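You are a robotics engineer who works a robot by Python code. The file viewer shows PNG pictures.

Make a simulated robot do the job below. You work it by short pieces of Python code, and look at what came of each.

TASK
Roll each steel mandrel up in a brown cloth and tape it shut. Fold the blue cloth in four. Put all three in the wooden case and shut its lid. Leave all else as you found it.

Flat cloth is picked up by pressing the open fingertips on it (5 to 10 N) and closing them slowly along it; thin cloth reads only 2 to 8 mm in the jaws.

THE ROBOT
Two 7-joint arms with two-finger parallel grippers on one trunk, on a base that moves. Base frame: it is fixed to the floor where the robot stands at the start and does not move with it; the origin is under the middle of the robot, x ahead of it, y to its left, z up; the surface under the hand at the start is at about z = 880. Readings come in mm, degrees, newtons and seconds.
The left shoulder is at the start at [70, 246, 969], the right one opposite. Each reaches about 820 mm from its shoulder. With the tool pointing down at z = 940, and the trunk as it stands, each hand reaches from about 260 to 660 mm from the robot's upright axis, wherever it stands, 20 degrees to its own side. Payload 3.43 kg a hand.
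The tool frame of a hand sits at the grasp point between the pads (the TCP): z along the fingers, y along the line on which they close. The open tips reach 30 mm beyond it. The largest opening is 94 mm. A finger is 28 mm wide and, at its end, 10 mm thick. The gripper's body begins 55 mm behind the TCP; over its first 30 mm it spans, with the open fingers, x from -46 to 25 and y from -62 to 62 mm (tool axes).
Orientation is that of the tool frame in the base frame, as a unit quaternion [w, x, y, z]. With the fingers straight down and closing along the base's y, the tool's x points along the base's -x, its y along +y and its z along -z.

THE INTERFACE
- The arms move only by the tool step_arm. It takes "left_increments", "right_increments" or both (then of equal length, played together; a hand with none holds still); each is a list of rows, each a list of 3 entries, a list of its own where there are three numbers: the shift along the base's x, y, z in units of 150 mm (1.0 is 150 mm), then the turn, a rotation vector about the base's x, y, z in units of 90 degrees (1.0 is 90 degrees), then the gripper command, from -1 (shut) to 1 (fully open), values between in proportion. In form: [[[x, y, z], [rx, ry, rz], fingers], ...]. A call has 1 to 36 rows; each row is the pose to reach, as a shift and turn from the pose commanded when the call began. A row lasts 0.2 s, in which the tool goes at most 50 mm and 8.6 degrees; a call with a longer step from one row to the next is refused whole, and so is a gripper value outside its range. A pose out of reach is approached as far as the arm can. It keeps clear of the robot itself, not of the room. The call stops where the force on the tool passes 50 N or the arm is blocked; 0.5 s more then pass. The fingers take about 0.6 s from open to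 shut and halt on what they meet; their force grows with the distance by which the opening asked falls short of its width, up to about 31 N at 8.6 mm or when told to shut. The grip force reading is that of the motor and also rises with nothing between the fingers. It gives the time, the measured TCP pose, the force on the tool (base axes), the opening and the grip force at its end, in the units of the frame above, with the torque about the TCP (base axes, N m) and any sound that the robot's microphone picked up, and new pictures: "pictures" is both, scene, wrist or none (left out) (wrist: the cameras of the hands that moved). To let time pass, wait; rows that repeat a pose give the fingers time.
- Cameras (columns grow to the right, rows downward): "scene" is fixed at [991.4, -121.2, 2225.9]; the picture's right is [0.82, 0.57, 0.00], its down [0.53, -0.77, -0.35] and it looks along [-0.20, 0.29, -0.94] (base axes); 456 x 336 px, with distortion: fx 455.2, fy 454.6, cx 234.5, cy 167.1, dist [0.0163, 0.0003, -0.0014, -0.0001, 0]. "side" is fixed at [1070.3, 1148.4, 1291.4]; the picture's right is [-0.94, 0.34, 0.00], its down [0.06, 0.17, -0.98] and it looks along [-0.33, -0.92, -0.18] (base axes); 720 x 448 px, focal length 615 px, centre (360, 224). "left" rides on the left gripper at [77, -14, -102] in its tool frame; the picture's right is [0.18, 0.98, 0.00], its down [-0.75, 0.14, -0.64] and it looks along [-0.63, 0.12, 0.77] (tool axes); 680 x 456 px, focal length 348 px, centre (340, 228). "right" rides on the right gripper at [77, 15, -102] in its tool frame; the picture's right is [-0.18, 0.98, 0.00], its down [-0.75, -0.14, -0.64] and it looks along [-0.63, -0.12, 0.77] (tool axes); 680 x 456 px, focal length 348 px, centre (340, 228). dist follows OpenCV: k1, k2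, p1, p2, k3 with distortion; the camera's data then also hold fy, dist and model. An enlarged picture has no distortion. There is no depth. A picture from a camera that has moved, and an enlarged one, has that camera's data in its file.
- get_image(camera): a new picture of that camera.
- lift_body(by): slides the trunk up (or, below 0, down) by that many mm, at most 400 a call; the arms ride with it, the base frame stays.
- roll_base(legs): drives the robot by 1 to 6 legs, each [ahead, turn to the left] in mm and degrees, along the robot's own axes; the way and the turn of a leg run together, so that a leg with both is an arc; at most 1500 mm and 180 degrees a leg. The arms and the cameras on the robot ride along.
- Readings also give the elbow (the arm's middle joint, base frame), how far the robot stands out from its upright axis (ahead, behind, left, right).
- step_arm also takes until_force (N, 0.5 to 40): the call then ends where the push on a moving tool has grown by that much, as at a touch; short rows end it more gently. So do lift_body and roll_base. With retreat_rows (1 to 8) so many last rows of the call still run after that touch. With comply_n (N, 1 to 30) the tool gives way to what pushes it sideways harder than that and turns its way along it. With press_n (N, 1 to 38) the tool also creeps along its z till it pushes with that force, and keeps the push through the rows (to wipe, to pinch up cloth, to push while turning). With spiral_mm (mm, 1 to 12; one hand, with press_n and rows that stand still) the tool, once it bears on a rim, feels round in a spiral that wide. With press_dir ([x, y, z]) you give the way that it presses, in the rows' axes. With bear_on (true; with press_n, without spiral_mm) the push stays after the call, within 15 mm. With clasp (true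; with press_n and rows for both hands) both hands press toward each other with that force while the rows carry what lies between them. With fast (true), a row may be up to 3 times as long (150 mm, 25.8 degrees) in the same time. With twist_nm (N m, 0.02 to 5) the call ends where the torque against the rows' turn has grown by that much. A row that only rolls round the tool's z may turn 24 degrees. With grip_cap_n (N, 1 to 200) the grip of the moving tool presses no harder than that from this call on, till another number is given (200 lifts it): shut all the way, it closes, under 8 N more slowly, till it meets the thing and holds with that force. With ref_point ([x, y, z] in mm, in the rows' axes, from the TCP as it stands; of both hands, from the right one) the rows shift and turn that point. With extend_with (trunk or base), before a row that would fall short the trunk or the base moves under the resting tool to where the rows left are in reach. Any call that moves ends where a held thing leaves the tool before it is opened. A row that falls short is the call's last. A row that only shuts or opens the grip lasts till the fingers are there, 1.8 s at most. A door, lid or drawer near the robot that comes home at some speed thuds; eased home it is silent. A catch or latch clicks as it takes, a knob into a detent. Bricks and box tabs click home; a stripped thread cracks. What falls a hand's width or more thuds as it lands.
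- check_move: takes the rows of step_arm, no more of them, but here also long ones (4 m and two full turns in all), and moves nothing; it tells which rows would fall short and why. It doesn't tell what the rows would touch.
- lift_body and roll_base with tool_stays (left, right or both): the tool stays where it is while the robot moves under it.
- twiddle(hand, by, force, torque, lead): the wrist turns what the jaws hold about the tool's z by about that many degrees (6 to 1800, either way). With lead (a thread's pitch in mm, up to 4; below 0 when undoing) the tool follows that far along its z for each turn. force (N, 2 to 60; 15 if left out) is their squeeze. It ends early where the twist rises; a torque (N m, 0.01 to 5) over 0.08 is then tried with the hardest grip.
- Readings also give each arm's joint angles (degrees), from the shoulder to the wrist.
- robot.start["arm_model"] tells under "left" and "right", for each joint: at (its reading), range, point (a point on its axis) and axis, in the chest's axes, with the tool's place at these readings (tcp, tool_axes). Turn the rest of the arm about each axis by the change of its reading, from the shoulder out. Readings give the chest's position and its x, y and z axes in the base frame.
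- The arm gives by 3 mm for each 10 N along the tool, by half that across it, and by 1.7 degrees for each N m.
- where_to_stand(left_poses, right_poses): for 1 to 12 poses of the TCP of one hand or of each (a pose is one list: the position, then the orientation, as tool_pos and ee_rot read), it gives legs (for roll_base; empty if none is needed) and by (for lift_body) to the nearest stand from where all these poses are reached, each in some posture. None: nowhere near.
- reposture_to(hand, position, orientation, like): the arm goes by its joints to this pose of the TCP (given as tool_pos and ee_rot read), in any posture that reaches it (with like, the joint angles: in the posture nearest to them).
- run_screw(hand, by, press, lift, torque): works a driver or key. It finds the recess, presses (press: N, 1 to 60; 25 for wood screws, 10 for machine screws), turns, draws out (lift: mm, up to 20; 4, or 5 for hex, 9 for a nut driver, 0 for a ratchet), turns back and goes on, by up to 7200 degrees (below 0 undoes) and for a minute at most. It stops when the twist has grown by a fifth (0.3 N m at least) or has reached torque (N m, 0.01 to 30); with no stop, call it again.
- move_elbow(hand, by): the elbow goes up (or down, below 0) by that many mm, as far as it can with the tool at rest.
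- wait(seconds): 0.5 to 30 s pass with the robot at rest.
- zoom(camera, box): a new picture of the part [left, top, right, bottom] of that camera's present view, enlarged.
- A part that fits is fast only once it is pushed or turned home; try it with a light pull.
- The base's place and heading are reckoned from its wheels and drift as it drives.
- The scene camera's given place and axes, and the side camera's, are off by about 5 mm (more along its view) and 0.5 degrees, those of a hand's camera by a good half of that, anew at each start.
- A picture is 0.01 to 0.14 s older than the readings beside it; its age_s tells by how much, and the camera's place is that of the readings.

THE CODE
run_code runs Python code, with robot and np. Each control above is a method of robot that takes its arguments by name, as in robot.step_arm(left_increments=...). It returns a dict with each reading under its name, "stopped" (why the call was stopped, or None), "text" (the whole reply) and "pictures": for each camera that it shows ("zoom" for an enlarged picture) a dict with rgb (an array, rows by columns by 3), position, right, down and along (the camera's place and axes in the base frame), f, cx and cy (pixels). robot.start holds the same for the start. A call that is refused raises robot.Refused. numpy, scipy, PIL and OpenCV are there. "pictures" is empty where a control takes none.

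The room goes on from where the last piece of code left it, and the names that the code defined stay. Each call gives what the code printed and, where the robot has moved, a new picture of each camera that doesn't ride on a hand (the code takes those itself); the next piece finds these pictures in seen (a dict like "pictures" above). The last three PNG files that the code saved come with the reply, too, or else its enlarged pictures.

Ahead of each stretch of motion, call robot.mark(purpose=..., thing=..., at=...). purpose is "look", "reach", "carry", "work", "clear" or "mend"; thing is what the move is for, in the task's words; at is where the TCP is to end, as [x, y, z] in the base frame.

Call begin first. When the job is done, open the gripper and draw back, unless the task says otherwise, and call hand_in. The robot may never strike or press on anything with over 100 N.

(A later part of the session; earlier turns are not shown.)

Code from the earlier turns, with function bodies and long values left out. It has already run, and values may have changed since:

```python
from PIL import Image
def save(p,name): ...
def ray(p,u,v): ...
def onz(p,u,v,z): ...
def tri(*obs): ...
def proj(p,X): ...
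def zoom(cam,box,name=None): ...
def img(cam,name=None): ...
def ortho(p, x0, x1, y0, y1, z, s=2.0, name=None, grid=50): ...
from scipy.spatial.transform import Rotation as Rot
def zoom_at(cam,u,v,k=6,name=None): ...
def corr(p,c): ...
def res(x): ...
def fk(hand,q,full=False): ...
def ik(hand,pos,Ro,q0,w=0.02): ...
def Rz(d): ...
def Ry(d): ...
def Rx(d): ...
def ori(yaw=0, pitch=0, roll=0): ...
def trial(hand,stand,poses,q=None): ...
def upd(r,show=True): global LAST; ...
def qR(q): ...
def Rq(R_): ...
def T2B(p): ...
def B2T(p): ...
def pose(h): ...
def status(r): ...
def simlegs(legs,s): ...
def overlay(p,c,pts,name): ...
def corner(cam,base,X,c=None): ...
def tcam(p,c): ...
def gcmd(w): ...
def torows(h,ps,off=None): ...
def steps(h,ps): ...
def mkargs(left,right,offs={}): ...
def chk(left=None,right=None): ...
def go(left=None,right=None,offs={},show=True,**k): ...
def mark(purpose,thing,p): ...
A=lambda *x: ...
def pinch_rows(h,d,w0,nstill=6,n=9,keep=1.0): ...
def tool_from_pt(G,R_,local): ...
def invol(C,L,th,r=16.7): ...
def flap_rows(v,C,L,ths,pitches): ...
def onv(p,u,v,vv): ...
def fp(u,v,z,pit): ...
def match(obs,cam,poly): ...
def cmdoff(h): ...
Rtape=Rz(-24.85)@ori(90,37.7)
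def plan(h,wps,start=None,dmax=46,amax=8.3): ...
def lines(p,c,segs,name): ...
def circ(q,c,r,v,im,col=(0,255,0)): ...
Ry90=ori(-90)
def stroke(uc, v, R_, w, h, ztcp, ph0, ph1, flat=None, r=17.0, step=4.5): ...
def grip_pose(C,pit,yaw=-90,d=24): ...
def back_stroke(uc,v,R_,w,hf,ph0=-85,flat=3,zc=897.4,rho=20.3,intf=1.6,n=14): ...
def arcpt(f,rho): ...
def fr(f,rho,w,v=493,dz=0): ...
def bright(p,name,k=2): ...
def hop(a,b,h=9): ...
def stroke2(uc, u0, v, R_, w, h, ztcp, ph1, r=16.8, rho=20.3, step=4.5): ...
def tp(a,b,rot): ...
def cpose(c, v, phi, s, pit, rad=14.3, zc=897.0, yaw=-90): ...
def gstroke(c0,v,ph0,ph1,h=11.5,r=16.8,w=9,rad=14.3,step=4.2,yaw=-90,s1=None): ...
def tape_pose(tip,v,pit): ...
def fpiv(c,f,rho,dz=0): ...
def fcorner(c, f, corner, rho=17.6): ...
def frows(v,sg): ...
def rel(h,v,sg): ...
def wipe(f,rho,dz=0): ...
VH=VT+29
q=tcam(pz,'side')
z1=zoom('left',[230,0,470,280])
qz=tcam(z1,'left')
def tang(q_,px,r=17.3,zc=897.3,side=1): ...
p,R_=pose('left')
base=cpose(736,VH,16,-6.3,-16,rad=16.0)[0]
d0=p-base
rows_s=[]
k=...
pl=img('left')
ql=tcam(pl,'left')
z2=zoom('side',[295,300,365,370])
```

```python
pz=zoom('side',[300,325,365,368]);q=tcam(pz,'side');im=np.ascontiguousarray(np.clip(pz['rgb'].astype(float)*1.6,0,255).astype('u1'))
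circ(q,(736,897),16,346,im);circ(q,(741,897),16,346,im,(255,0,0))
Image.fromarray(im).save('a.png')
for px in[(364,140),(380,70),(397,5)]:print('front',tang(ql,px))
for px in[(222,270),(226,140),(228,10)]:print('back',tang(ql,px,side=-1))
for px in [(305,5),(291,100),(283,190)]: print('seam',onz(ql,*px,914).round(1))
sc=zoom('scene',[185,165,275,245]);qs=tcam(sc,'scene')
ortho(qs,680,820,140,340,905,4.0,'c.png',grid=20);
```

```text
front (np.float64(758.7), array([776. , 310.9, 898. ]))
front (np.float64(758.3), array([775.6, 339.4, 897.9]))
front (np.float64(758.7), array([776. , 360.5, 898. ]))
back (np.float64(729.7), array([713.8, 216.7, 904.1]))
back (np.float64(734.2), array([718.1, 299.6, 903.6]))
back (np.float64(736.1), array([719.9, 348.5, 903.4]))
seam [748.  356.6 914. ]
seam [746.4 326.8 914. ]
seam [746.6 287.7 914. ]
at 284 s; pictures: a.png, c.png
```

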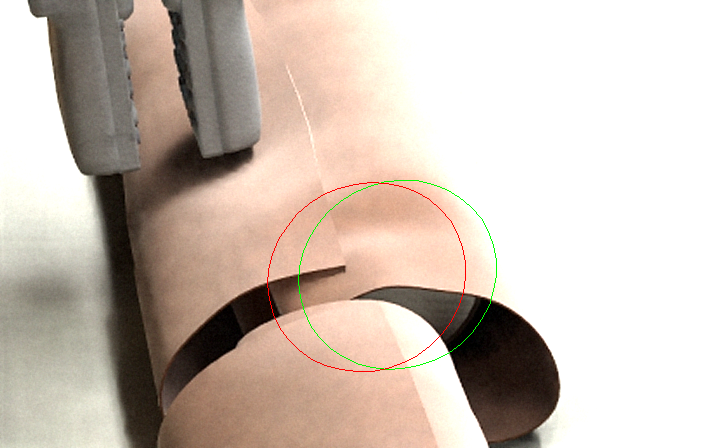

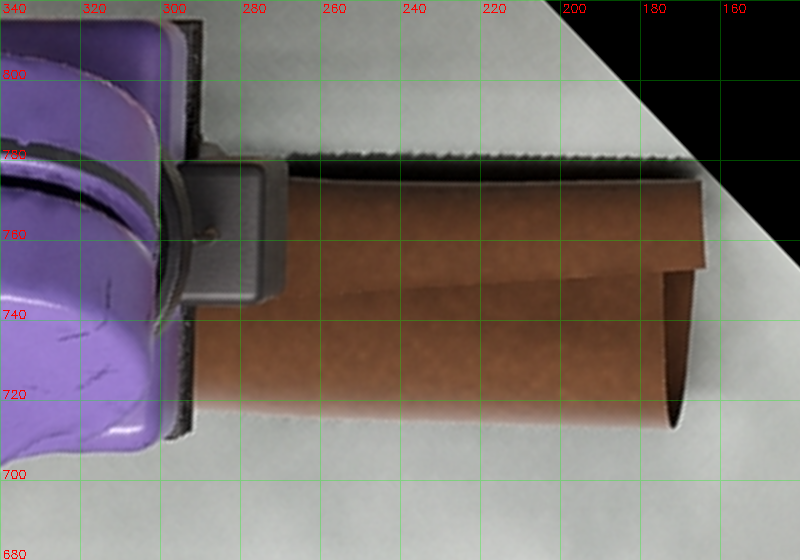

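```python
p,R_=pose('right'); nt=-Rtape[:,1]; F0=p+Rtape[:,2]*86
seq=[(55.8,3,2),(55,8,5),(53.5,14,9),(51,20,13),(48.5,26,17),(46,32,20),(44,38,22),(44,45,22),(47,52,21),(54,58,18)]
rr=[tp(*s) for s in seq];print(p,rr[0][0],rr[-1][0]);chk(None,rr)
mark('carry','tape strip off the dispenser',rr[-1][0])
go(None,rr,until_force=10)
z2=zoom('side',[260,190,400,300]);bright(z2,'a.png',1.0)
pr=img('right','b.png')
```

```text
[ 665.6  -62.  1016.3] [ 668.7  -63.4 1018.6] [ 715.9  -85.3 1054.7]
right 10 rows, max step (np.float64(8.8), 4.0)
every row is in reach
t 287.0 stopped: None
  left [771.3 299.1 934.4] z [-0.12, 0.0, -0.99] y [0.99, -0.0, -0.12] F [-0.4  0.5 -0.4] w 8.9 g 0.1 q [118, 1, 61, 62, -15, -102, -6]
  right [ 714.9  -84.5 1055.4] z [0.31, -0.14, -0.94] y [-0.85, 0.4, -0.34] F [-0.  -0.4 -2.2] w 1.7 g 30.9 q [140, 73, 65, 104, -47, -119, 1]
   right joints allow a turn about the tool's z of [180.0, -180.0]
at 287 s; pictures: scene, side, a.png, b.png
```

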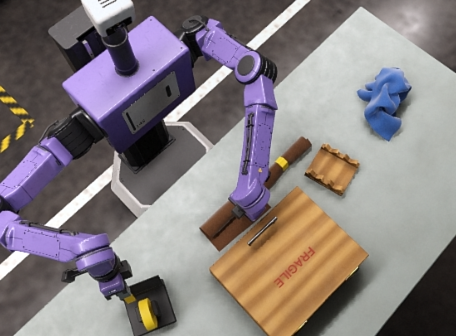

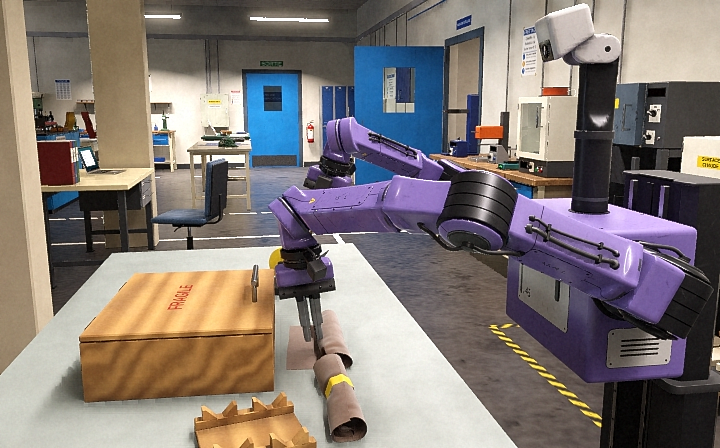

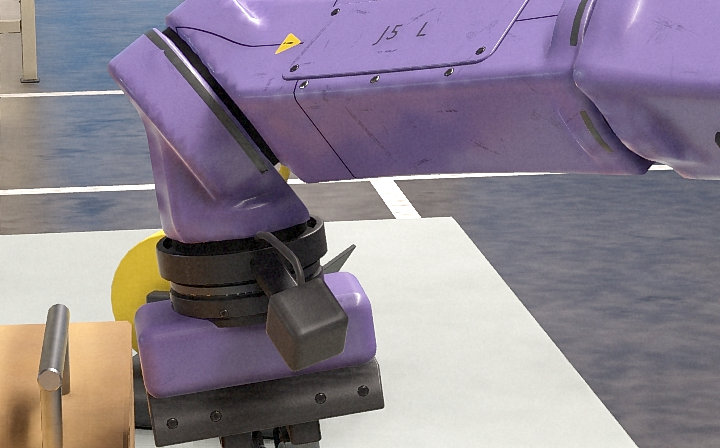

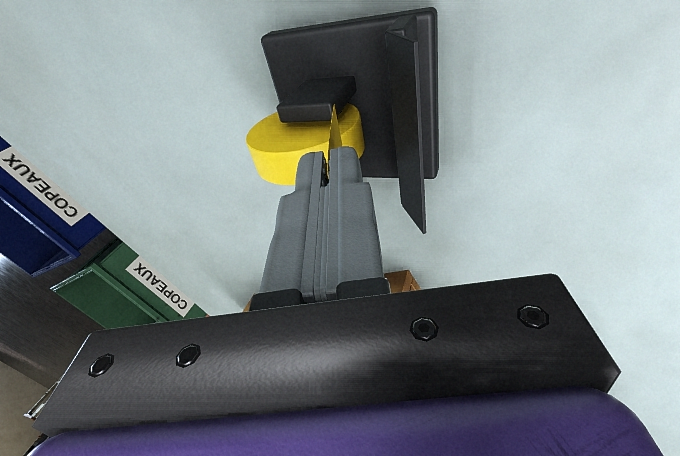

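```python
pz=zoom('side',[275,295,385,370]);q=tcam(pz,'side');im=np.ascontiguousarray(np.clip(pz['rgb'].astype(float)*1.4,0,255).astype('u1'))
circ(q,(738,897),16,346,im)
Image.fromarray(im).save('a.png')
pl=img('left');ql=tcam(pl,'left');bright(pl,'b.png',1.5)
sc=zoom('scene',[180,160,290,255]);qs=tcam(sc,'scene')
ortho(qs,660,860,130,420,885,3.0,'c.png',grid=20);
```

```text
at 287 s; pictures: a.png, b.png, c.png
```

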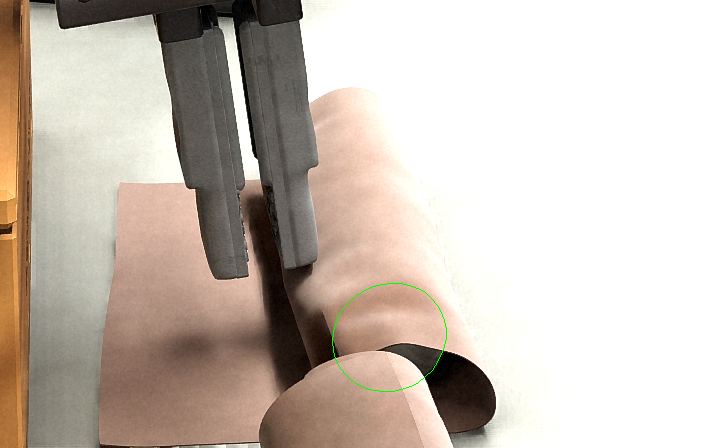

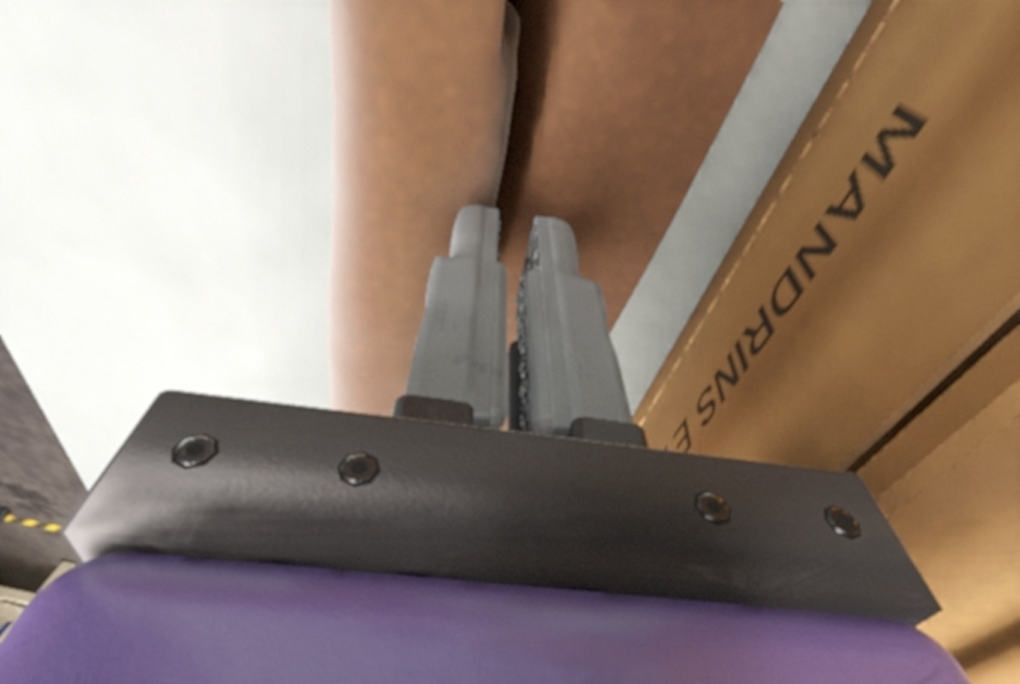

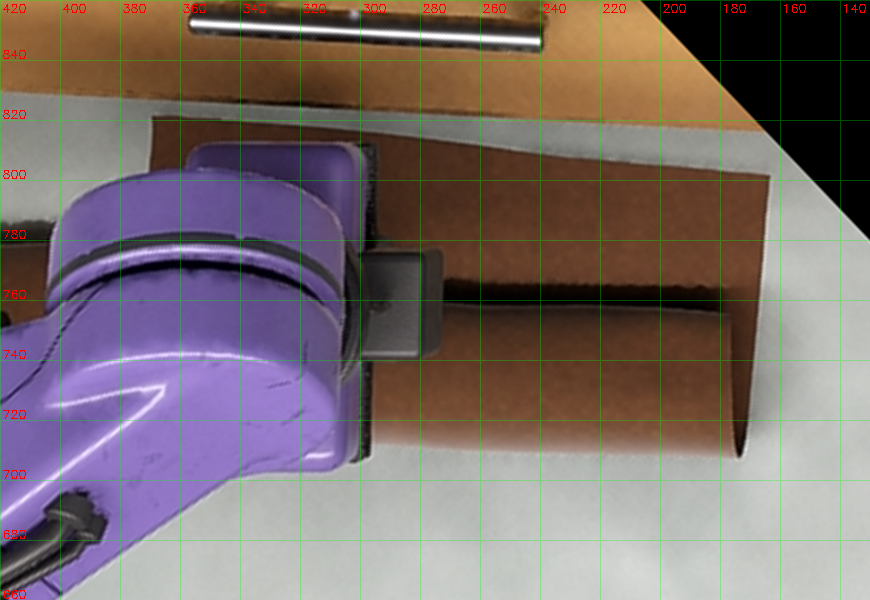

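```python
Pg,Rg=grip_pose((738,272,897),10,d=24)
ap=plan('left',[(A(771,294,950),ori(-90,-4),12,1),(A(752,281,957),ori(-90,3),40,2),(A(731,272,950),Rg,52,2),(Pg+[-2,0,12],Rg,52,1),(Pg,Rg,52,2)])
ap+=[(Pg,Rg,42),(Pg,Rg,0)]
chk(ap,None)
mark('mend','second roll: draw it back after its outer turn sprang open',Pg)
# the standing command equals the measured pose (no load)
go(ap)
pz=zoom('side',[275,295,385,370]);bright(pz,'a.png',1.3)
pl=img('left');ql=tcam(pl,'left');bright(pl,'b.png',1.5)
```

```text
left 10 rows, max step (np.float64(17.4), 4.4)
every row is in reach
t 290.3 stopped: None
  left [734.3 272.2 920.5] z [0.17, 0.0, -0.98] y [0.98, -0.0, 0.17] F [0.2 0.5 0. ] w 33.7 g 30.8 q [128, 1, 58, 85, -34, -78, 1]
  right [ 715.   -84.5 1055.5] z [0.31, -0.14, -0.94] y [-0.85, 0.4, -0.34] F [ 0.6 -0.7 -1.9] w 1.7 g 30.5 q [140, 73, 65, 104, -46, -119, 1]
   left_mean force [0.5, 0.28, -0.17]
   right_mean force [0.54, -0.72, -1.82]
   left joints allow a turn about the tool's z of [220.0, -120.0]
at 290 s; pictures: scene, side, a.png, b.png
```

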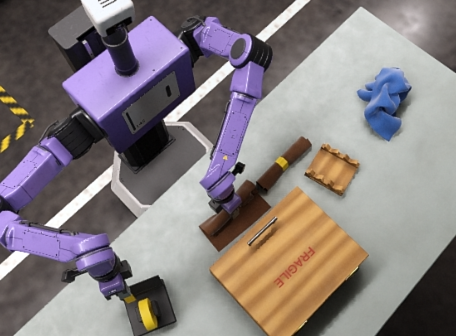

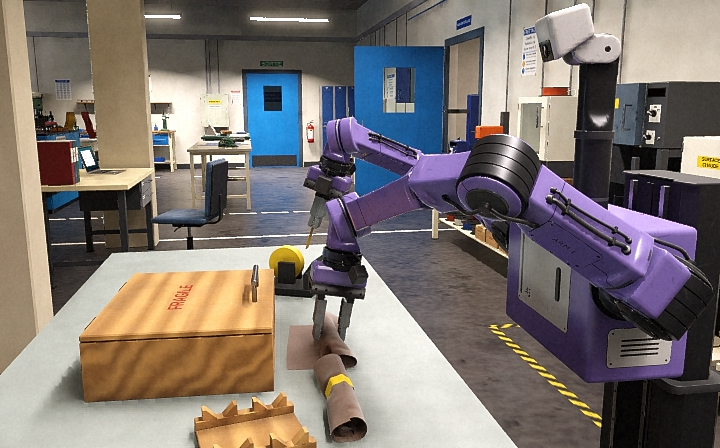

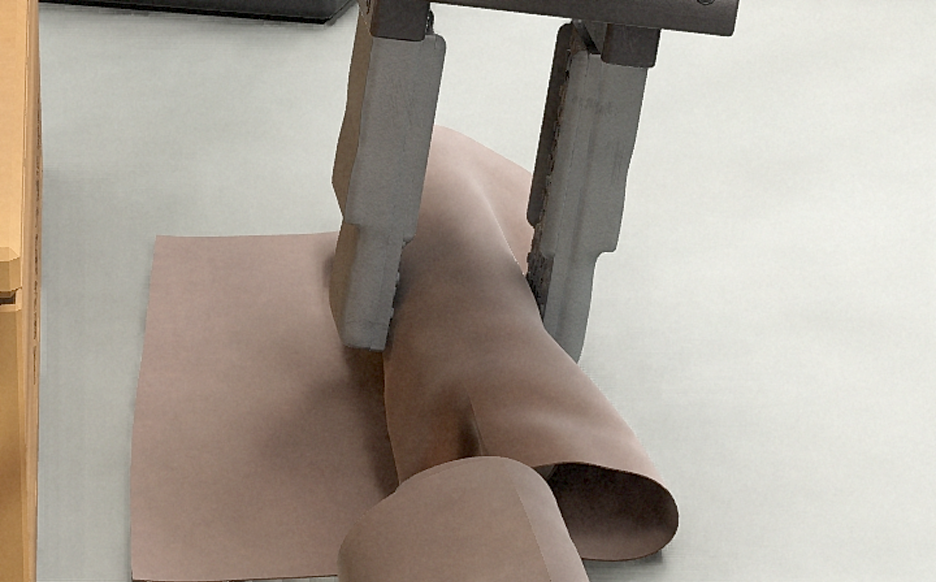

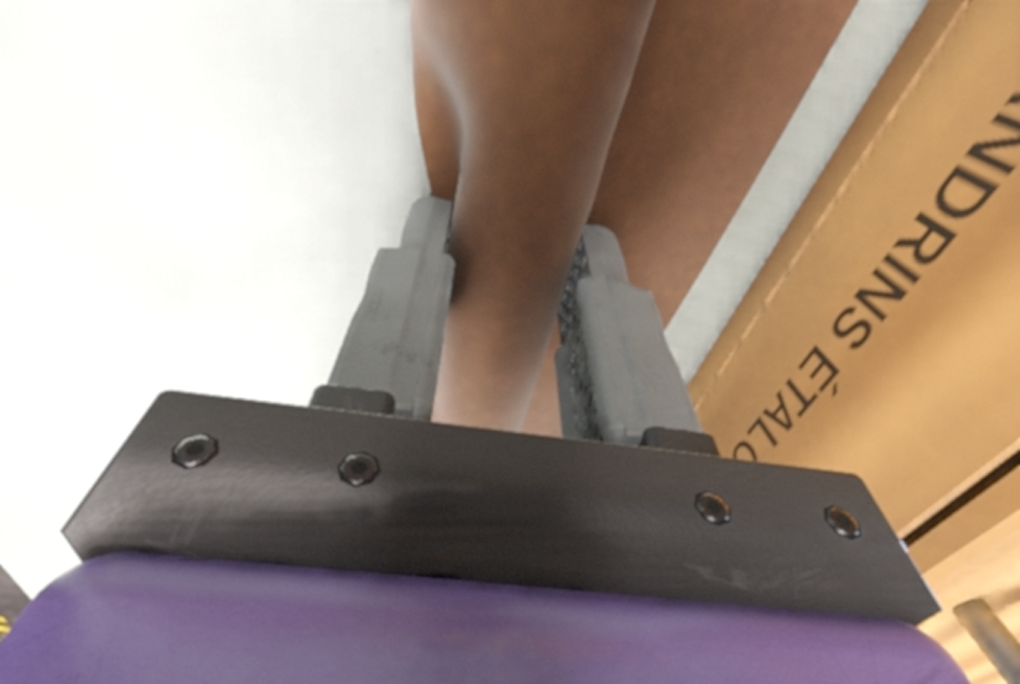

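```python
rr=[]
for c,z,pit in [(737,900,10),(731,902.5,10),(718,903,10),(700,903,8),(681,903,4),(662,903,0),(645,903,-5),(632,902.5,-10),(624,901,-13),(621.5,899,-15),(621,897.3,-15)]:
    P,Rr=grip_pose((c,272,z),pit,d=24);rr.append((P,Rr,0))
chk(rr,None)
mark('mend','second roll: draw it back after its outer turn sprang open',rr[-1][0])
go(rr)
pz=zoom('side',[320,295,450,380]);q=tcam(pz,'side');bright(pz,'a.png',1.3)
pl=img('left');ql=tcam(pl,'left');bright(pl,'b.png',1.5)
sc=zoom('scene',[165,145,275,240]);qs=tcam(sc,'scene')
ortho(qs,560,760,130,420,883,3.0,'c.png',grid=20);
```

```text
left 11 rows, max step (np.float64(17.3), 5.0)
every row is in reach
t 292.9 stopped: None
  left [628.4 271.5 923.7] z [-0.26, 0.0, -0.97] y [0.97, 0.0, -0.26] F [ 1.5  0.7 -1.8] w 33.3 g 29.9 q [126, 5, 64, 90, -11, -91, 5]
  right [ 715.4  -84.4 1055.4] z [0.31, -0.14, -0.94] y [-0.85, 0.4, -0.34] F [ 0.7 -0.4 -1.4] w 1.7 g 31.5 q [140, 73, 65, 104, -46, -119, 1]
   left joints allow a turn about the tool's z of [240.0, -130.0]
at 294 s; pictures: scene, side, a.png, b.png, c.png
```

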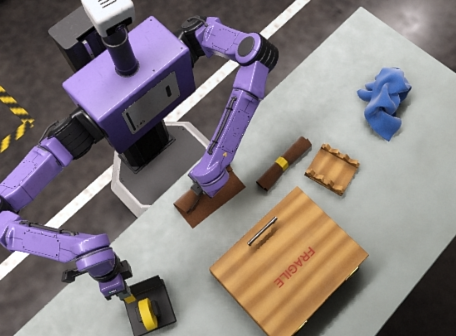

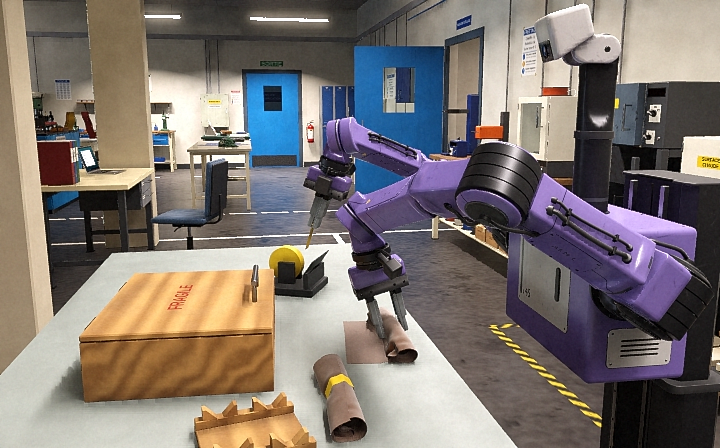

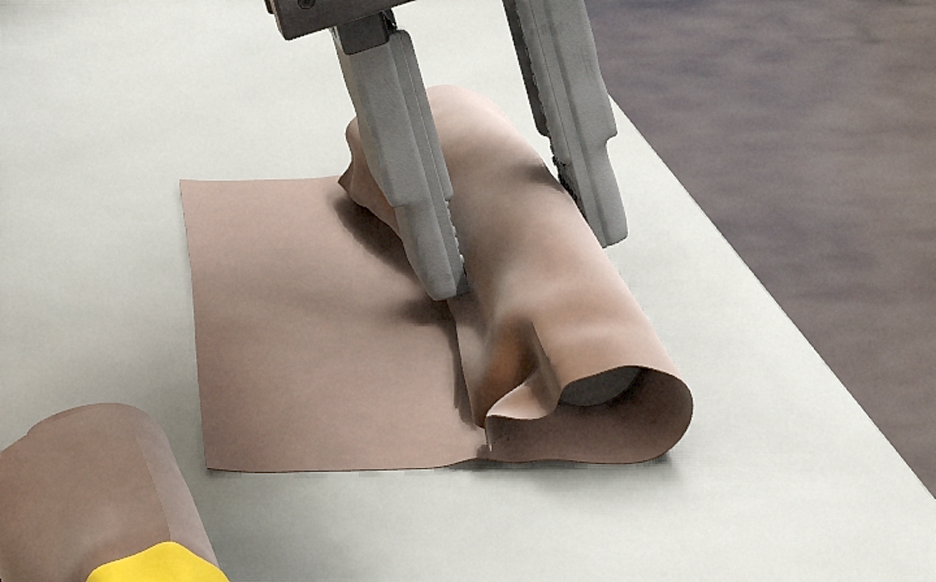

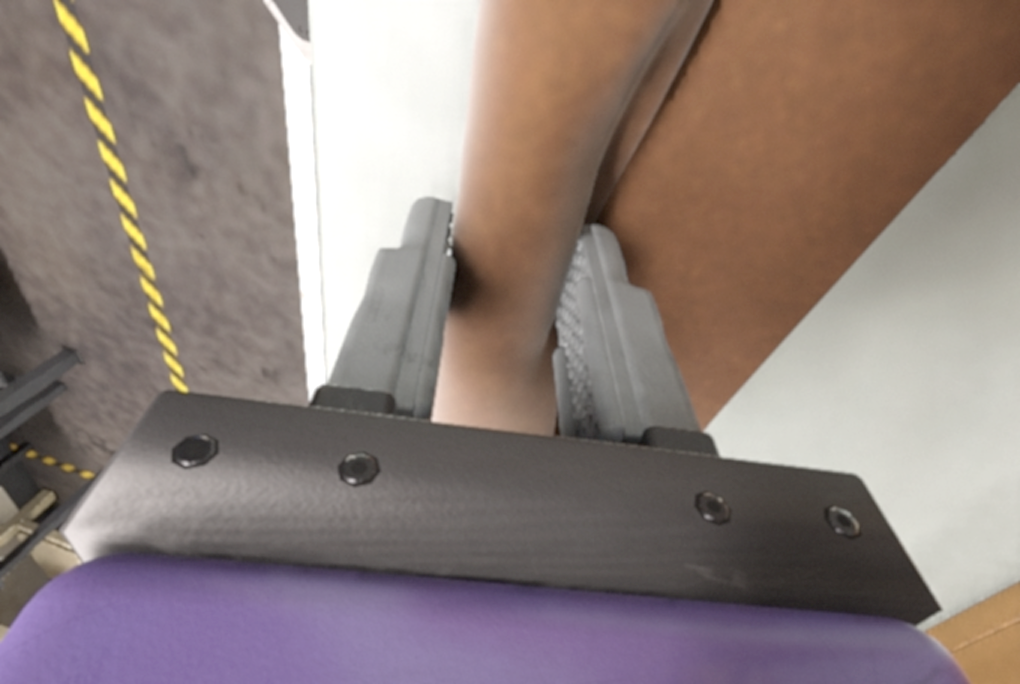

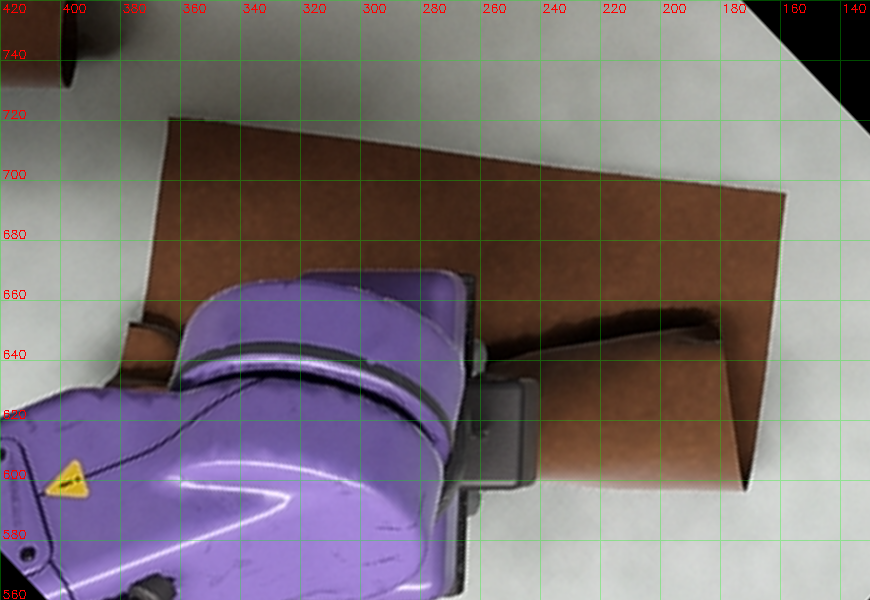

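```python
p,R_=pose('left')
rr=[(p+[0,0,-2],R_,0),(p+[0,0,-2.5],R_,44),(p+[0,0,-1],R_,50),(A(630,272,935),ori(-90,-11),52),(A(628,272,950),ori(-90,-6),52),(A(612,272,956),ori(-90,-2),30),(A(596,272,955),Ry90,9)]
mark('work','roll the second mandrel up in its brown cloth',rr[-1][0])
go(rr)
pz=zoom('side',[335,310,435,375]);q=tcam(pz,'side');im=np.ascontiguousarray(np.clip(pz['rgb'].astype(float)*1.6,0,255).astype('u1'))
circ(q,(621,897),16,346,im)
Image.fromarray(im).save('a.png')
pl=img('left');ql=tcam(pl,'left');bright(pl,'b.png',1.5)
```

```text
t 296.3 stopped: None
  left [595.5 272.2 952.5] z [-0.0, -0.0, -1.0] y [1.0, 0.0, -0.0] F [ 0.5  0.5 -0.8] w 8.2 g 0.1 q [138, 7, 66, 104, -22, -81, 13]
  right [ 715.3  -84.5 1055.3] z [0.31, -0.14, -0.94] y [-0.85, 0.4, -0.34] F [ 0.6 -0.6 -1.5] w 1.7 g 31.0 q [140, 73, 65, 104, -47, -119, 1]
   left joints allow a turn about the tool's z of [250.0, -200.0]
at 296 s; pictures: scene, side, a.png, b.png
```

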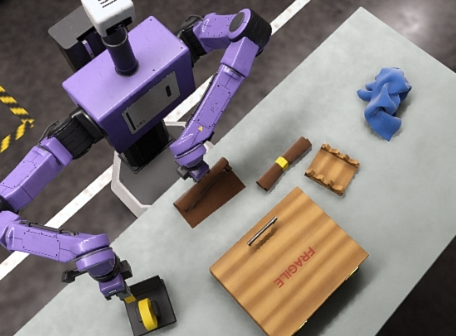

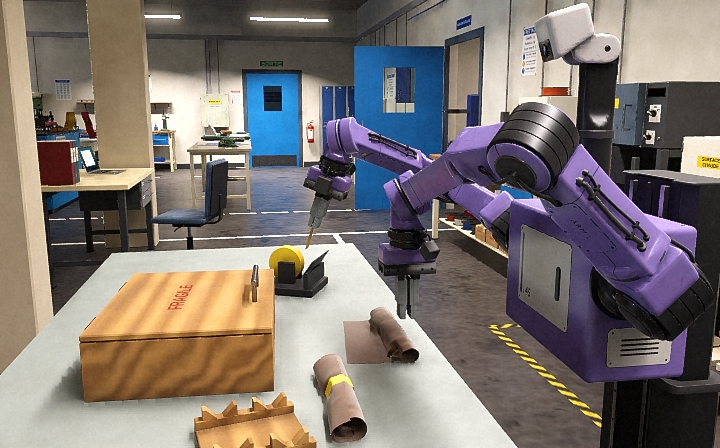

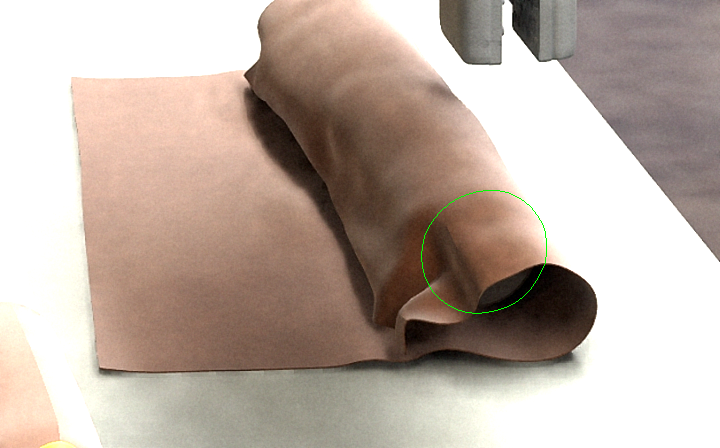

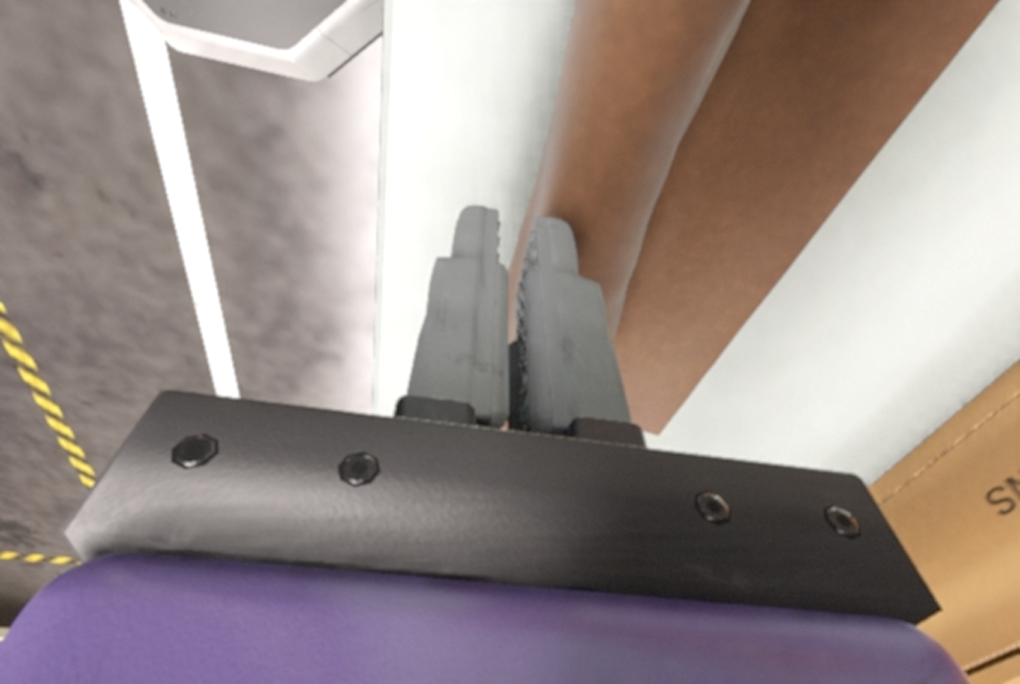

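```python
rows_s,cend=back_stroke(622,272,Ry90,9,14.5,ph0=-60,flat=23,intf=2.7)
p0=rows_s[0][0]
ap=plan('left',[(A(591.5,272,943),Ry90,9,1),(p0+[-1.0,0,1.5],Ry90,9,2)])
allr=ap+rows_s;print(len(allr),cend)
mark('work','roll the second mandrel up in its brown cloth',rows_s[-1][0])
go(allr);CMDL=allr[-1][0].copy()
pz=zoom('side',[315,300,435,378]);q=tcam(pz,'side');im=np.ascontiguousarray(np.clip(pz['rgb'].astype(float)*1.6,0,255).astype('u1'))
circ(q,(cend+3,897),16,346,im)
Image.fromarray(im).save('a.png')
pl=img('left');ql=tcam(pl,'left');bright(pl,'b.png',1.5)
sc=zoom('scene',[170,148,280,243]);qs=tcam(sc,'scene')
ortho(qs,600,760,130,420,883,3.0,'c.png',grid=20);
```

```text
30 665.4611929528303
t 302.8 stopped: None
  left [675.7 271.9 943.5] z [0.0, 0.0, -1.0] y [1.0, -0.01, 0.0] F [-0.5 -0.5  6.9] w 8.2 g 0.1 q [130, 4, 62, 90, -22, -85, 4]
  right [ 714.4  -84.6 1055.8] z [0.31, -0.14, -0.94] y [-0.85, 0.4, -0.34] F [ 0.7 -0.5 -1.4] w 1.7 g 31.3 q [140, 73, 65, 104, -47, -119, 1]
   left joints allow a turn about the tool's z of [230.0, -130.0]
at 303 s; pictures: scene, side, a.png, b.png, c.png
```

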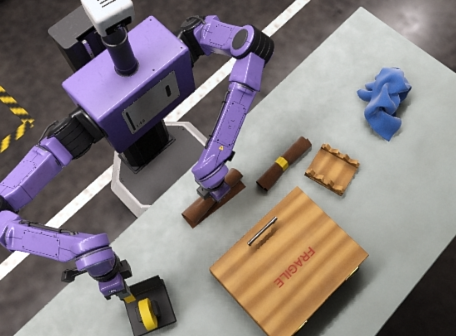

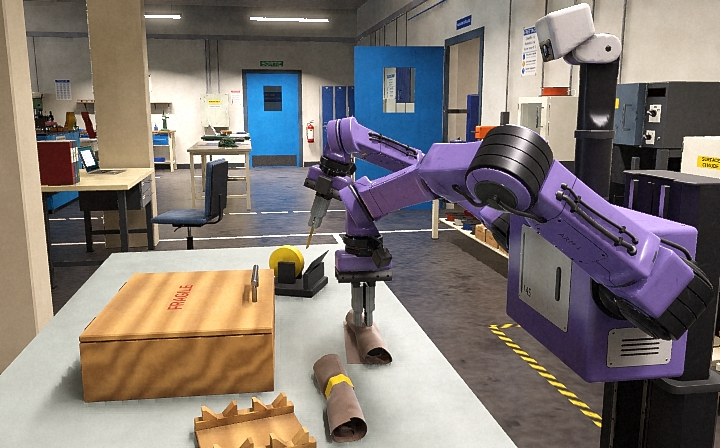

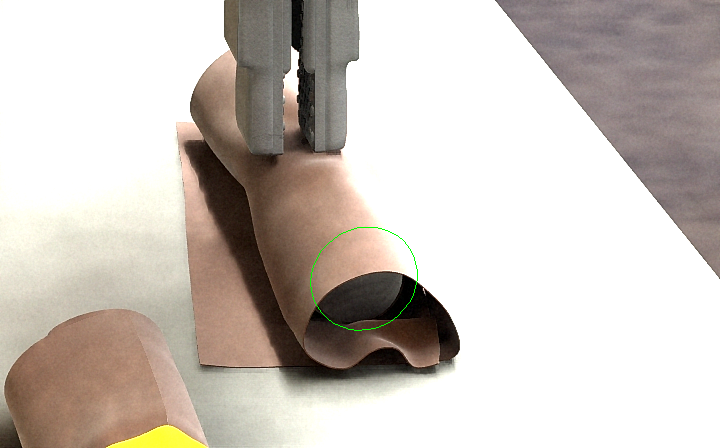

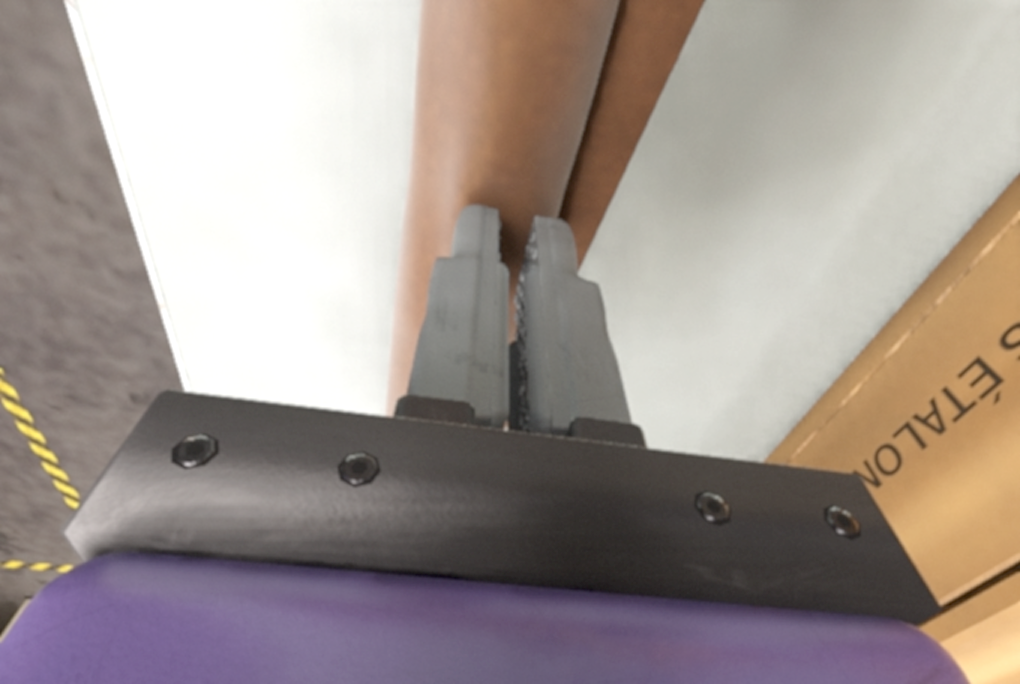

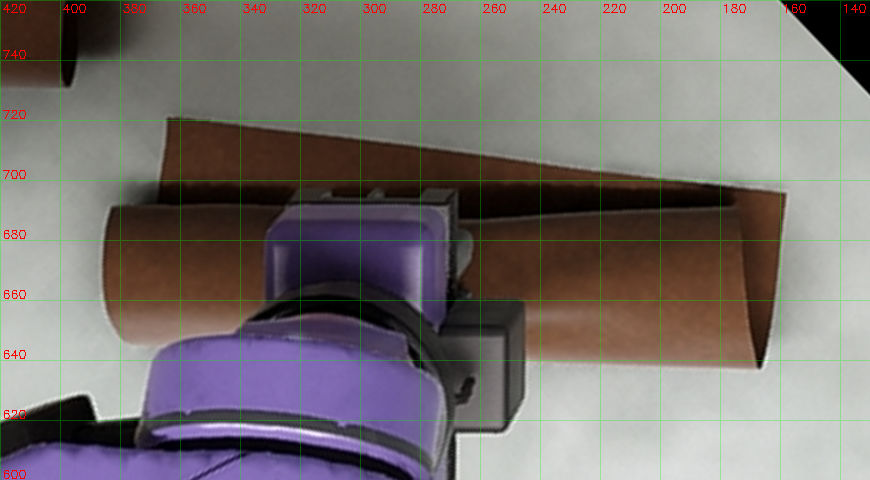

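```python
for px in[(384,140),(400,60),(410,5)]:print('front',tang(ql,px))
for px in[(260,255),(272,140),(280,10)]:print('back',tang(ql,px,side=-1))
rows_s,cend=back_stroke(669.5,272,Ry90,9,14.5,ph0=-55,flat=22,intf=2.7)
p0=rows_s[0][0]
ap=plan('left',[(A(675,272,950),Ry90,9,1),(A(659,272,953),Ry90,9,1),(A(642,272,948),Ry90,9,2),(p0+[-1.0,0,2],Ry90,9,2)])
allr=ap+rows_s;print(len(allr),cend)
mark('work','roll the second mandrel up in its brown cloth',rows_s[-1][0])
go(allr,offs={'left':A(0,0,CMDL[2]-pose('left')[0][2])});CMDL=allr[-1][0].copy()
pz=zoom('side',[300,300,420,378]);q=tcam(pz,'side');im=np.ascontiguousarray(np.clip(pz['rgb'].astype(float)*1.6,0,255).astype('u1'))
circ(q,(cend+3,897),16,346,im)
Image.fromarray(im).save('a.png')
pl=img('left');ql=tcam(pl,'left');bright(pl,'b.png',1.5)
sc=zoom('scene',[178,152,288,247]);qs=tcam(sc,'scene')
ortho(qs,640,800,130,420,890,3.0,'c.png',grid=20);
```

```text
front (np.float64(677.8), array([694.6, 282.1, 901.1]))
front (np.float64(675.2), array([692.2, 315.5, 900.8]))
front (np.float64(673.5), array([690.5, 333.5, 900.6]))
back (np.float64(659.3), array([642.1, 198.2, 899.7]))
back (np.float64(662.2), array([645. , 272.4, 899.3]))
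back (np.float64(662.3), array([645.1, 323.6, 899.3]))
32 710.2560935400944
t 309.6 stopped: None
  left [720.8 272.  943.8] z [-0.0, 0.0, -1.0] y [1.0, 0.0, -0.0] F [-0.6  0.   6.2] w 8.2 g 0.5 q [126, 2, 61, 78, -21, -90, 0]
  right [ 714.4  -84.5 1055.8] z [0.31, -0.14, -0.94] y [-0.85, 0.4, -0.34] F [ 1.1 -0.2 -0.9] w 1.7 g 30.6 q [140, 73, 65, 104, -46, -119, 1]
   left joints allow a turn about the tool's z of [220.0, -120.0]
at 310 s; pictures: scene, side, a.png, b.png, c.png
```

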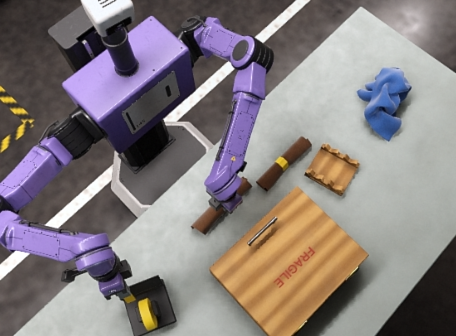

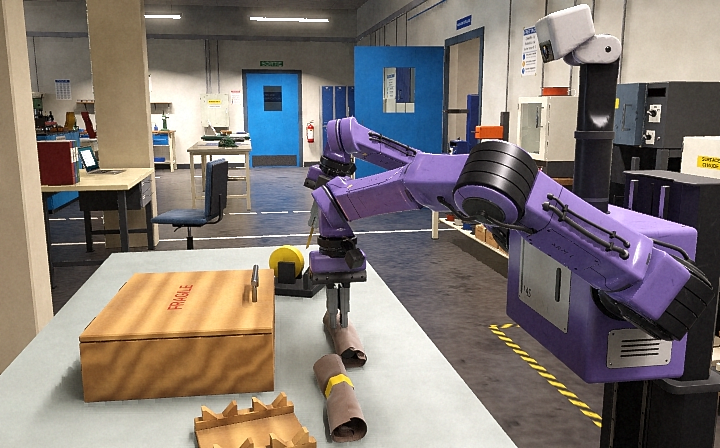

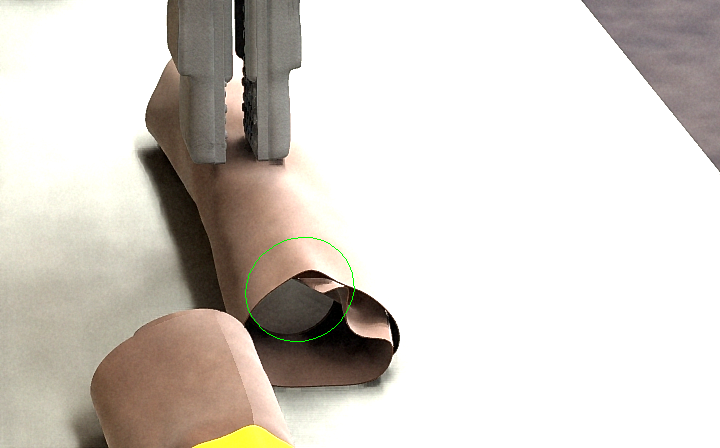

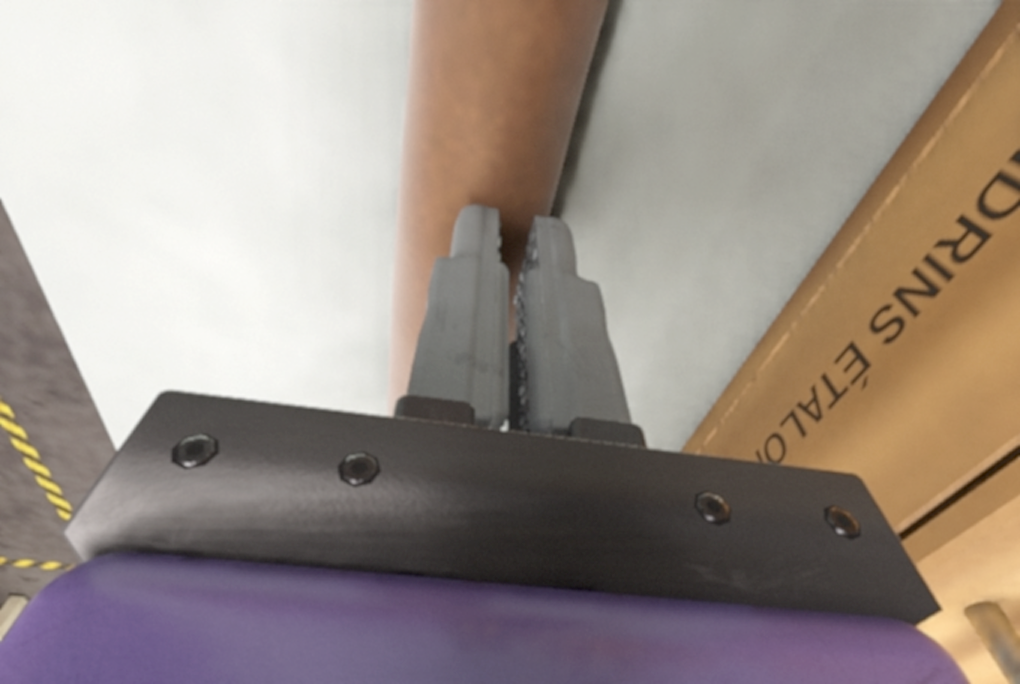

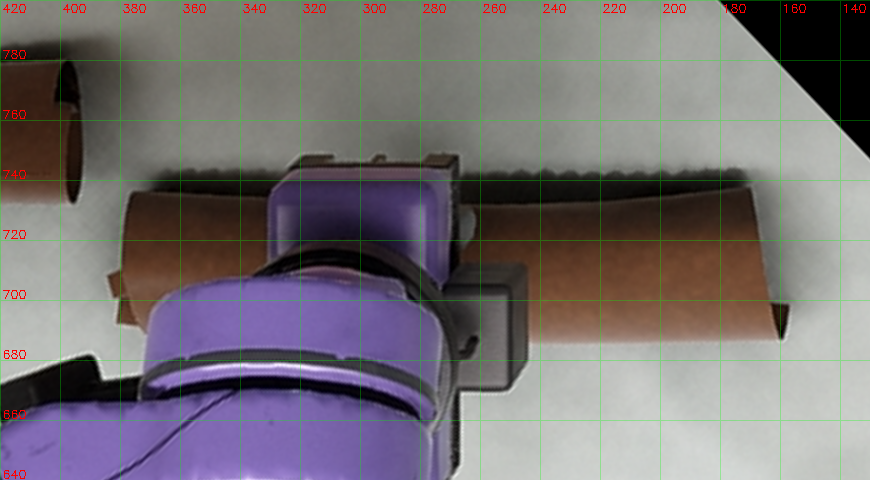

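```python
rows_s,cend=gstroke(713.5,VH,-78,5,rad=14.0)
p0=rows_s[0][0];print(p0,rows_s[-1][0],len(rows_s),cend)
ap=plan('left',[(A(720,274,950),Ry90,9,1),(A(702,286,954),Ry90,9,1),(A(683,VH,948),Ry90,9,2),(p0+[-2.0,0,8],Ry90,9,1),(p0+[-1.2,0,1],Ry90,9,1)])
allr=ap+rows_s;print(len(allr));chk(allr,None)
mark('work','roll the second mandrel up in its brown cloth',rows_s[-1][0])
go(allr,offs={'left':A(0,0,CMDL[2]-pose('left')[0][2])});CMDL=allr[-1][0].copy()
pz=zoom('side',[280,295,380,368]);q=tcam(pz,'side');im=np.ascontiguousarray(np.clip(pz['rgb'].astype(float)*1.2,0,255).astype('u1'))
circ(q,(cend+3,897),16,346,im)
Image.fromarray(im).save('a.png')
pl=img('left');ql=tcam(pl,'left');bright(pl,'b.png',1.5)
sc=zoom('scene',[188,162,298,257]);qs=tcam(sc,'scene')
ortho(qs,700,840,130,420,908,3.0,'c.png',grid=20);
```

```text
[682.9 299.  928.1] [780.  299.  939.8] 26 764.7249061578916
32
left 32 rows, max step (np.float64(22.0), 0.7)
every row is in reach
t 316.4 stopped: None
  left [780.3 299.1 942.5] z [-0.08, -0.0, -1.0] y [1.0, 0.0, -0.08] F [-0.2 -0.4  5.8] w 8.2 g 0.0 q [119, 0, 60, 61, -15, -101, -7]
  right [ 714.6  -84.4 1055.7] z [0.31, -0.14, -0.94] y [-0.85, 0.4, -0.34] F [ 1.1 -0.3 -1.3] w 1.7 g 30.8 q [140, 73, 65, 104, -46, -119, 1]
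   left joints allow a turn about the tool's z of [210.0, -160.0]
at 317 s; pictures: scene, side, a.png, b.png, c.png
```

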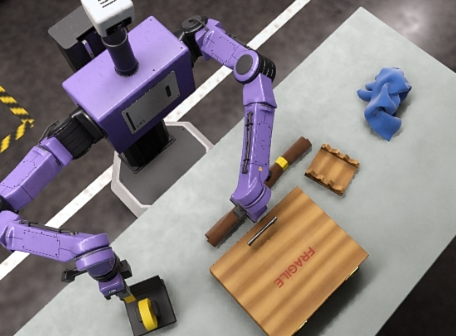

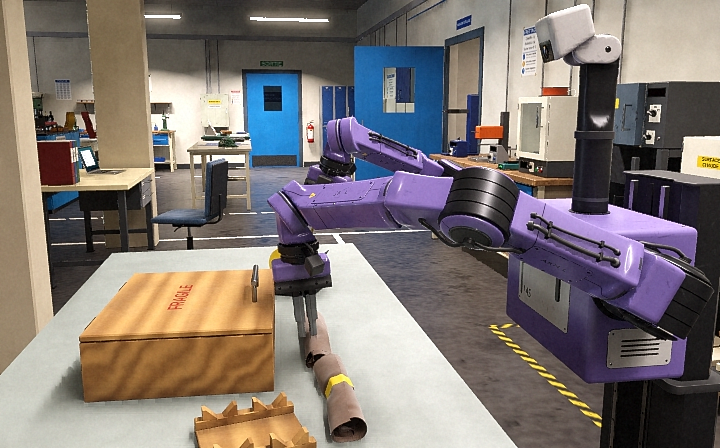

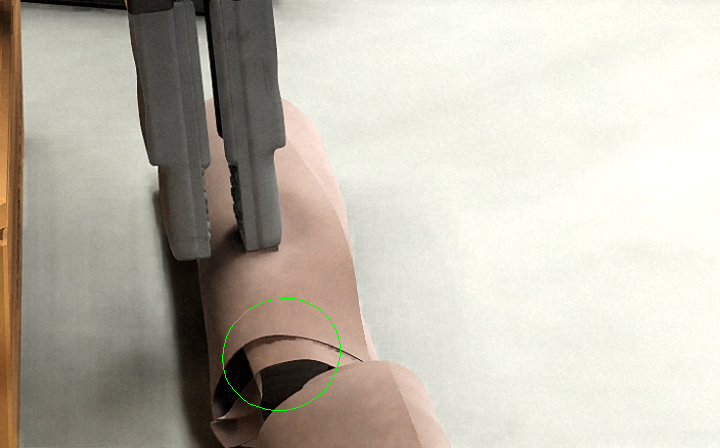

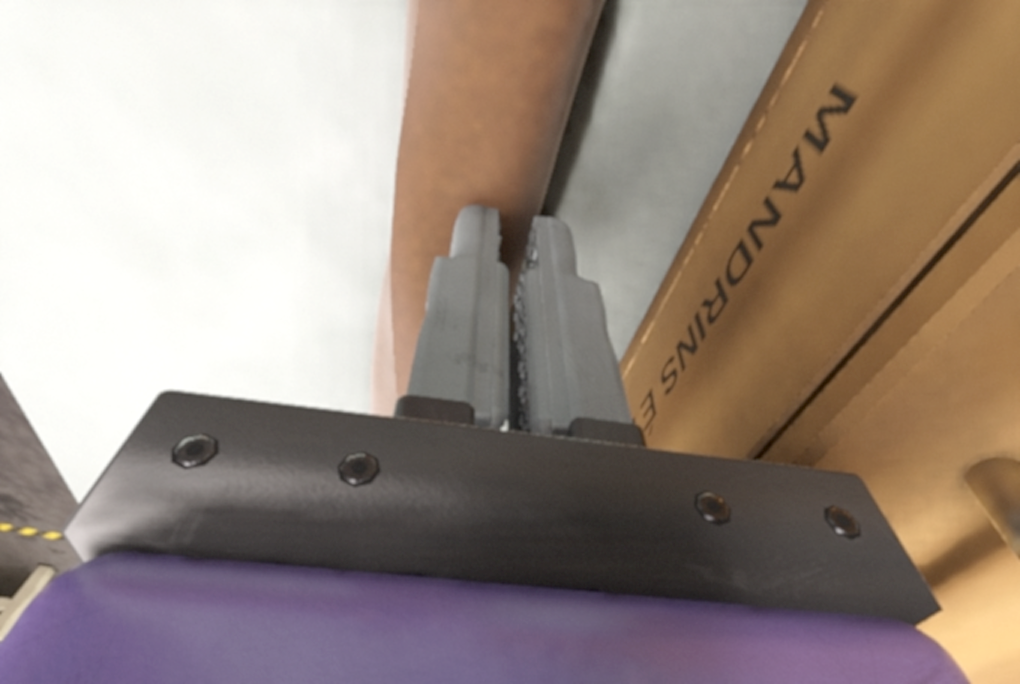

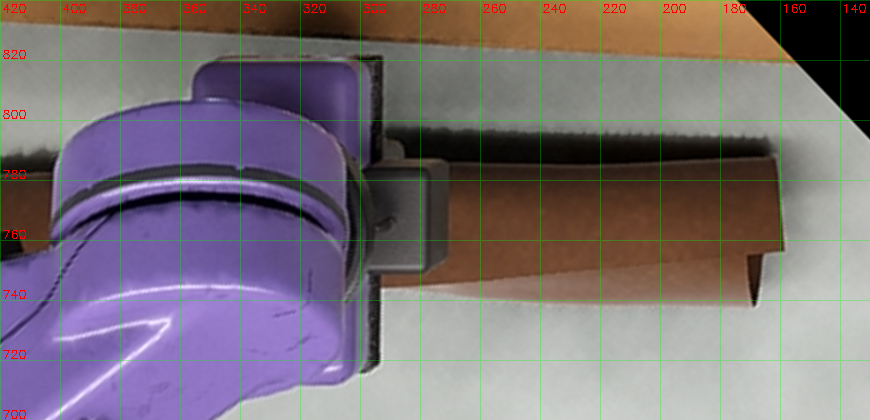

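```python
VT=256.;cA=767.
Ph,Rh=tape_pose((cA-38,958),VT,60)
p,R_=pose('right')
Rm=Rot.from_matrix(np.array([R_,Rh]))
from scipy.spatial.transform import Slerp
sl=Slerp([0,1],Rm)
rr=plan('right',[(A(697,-62,1072),sl(0.15).as_matrix(),0,2),(A(676,40,1066),sl(0.5).as_matrix(),0,3),(A(674,170,1022),sl(0.88).as_matrix(),0,4),(Ph+[-14,-14,12],Rh,0,2),(Ph,Rh,0,2)])
later=[tape_pose((cA-26.6,935.8),VT,60)+(0,),tape_pose((cA-32,922),VT,63)+(0,),tape_pose((cA-33.4,914),VT,66)+(0,),tape_pose((cA-1,913),VT,62)+(0,)]
chk(None,rr+later)
mark('carry','tape strip to the second roll',Ph)
go(None,rr)
pz=zoom('side',[280,280,400,368]);q=tcam(pz,'side');bright(pz,'a.png',1.2)
pl=img('left');ql=tcam(pl,'left');bright(pl,'b.png',1.5)
pr=img('right');qr=tcam(pr,'right');bright(pr,'c.png',1.5)
```

```text
right 18 rows, max step (np.float64(39.0), 5.9)
every row is in reach
t 320.0 stopped: None
  left [780.3 299.3 942.5] z [-0.08, -0.0, -1.0] y [1.0, 0.01, -0.08] F [-0.3 -0.2  6.4] w 8.2 g 0.3 q [119, 0, 60, 62, -15, -101, -7]
  right [703.2 256.1 973.4] z [0.86, -0.0, -0.5] y [-0.5, 0.0, -0.86] F [ 1.5 -2.2 -3.1] w 1.7 g 31.0 q [125, 34, 67, 135, -103, -95, 46]
   right joints allow a turn about the tool's z of [130.0, -220.0]
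at 320 s; pictures: scene, side, a.png, b.png, c.png
```

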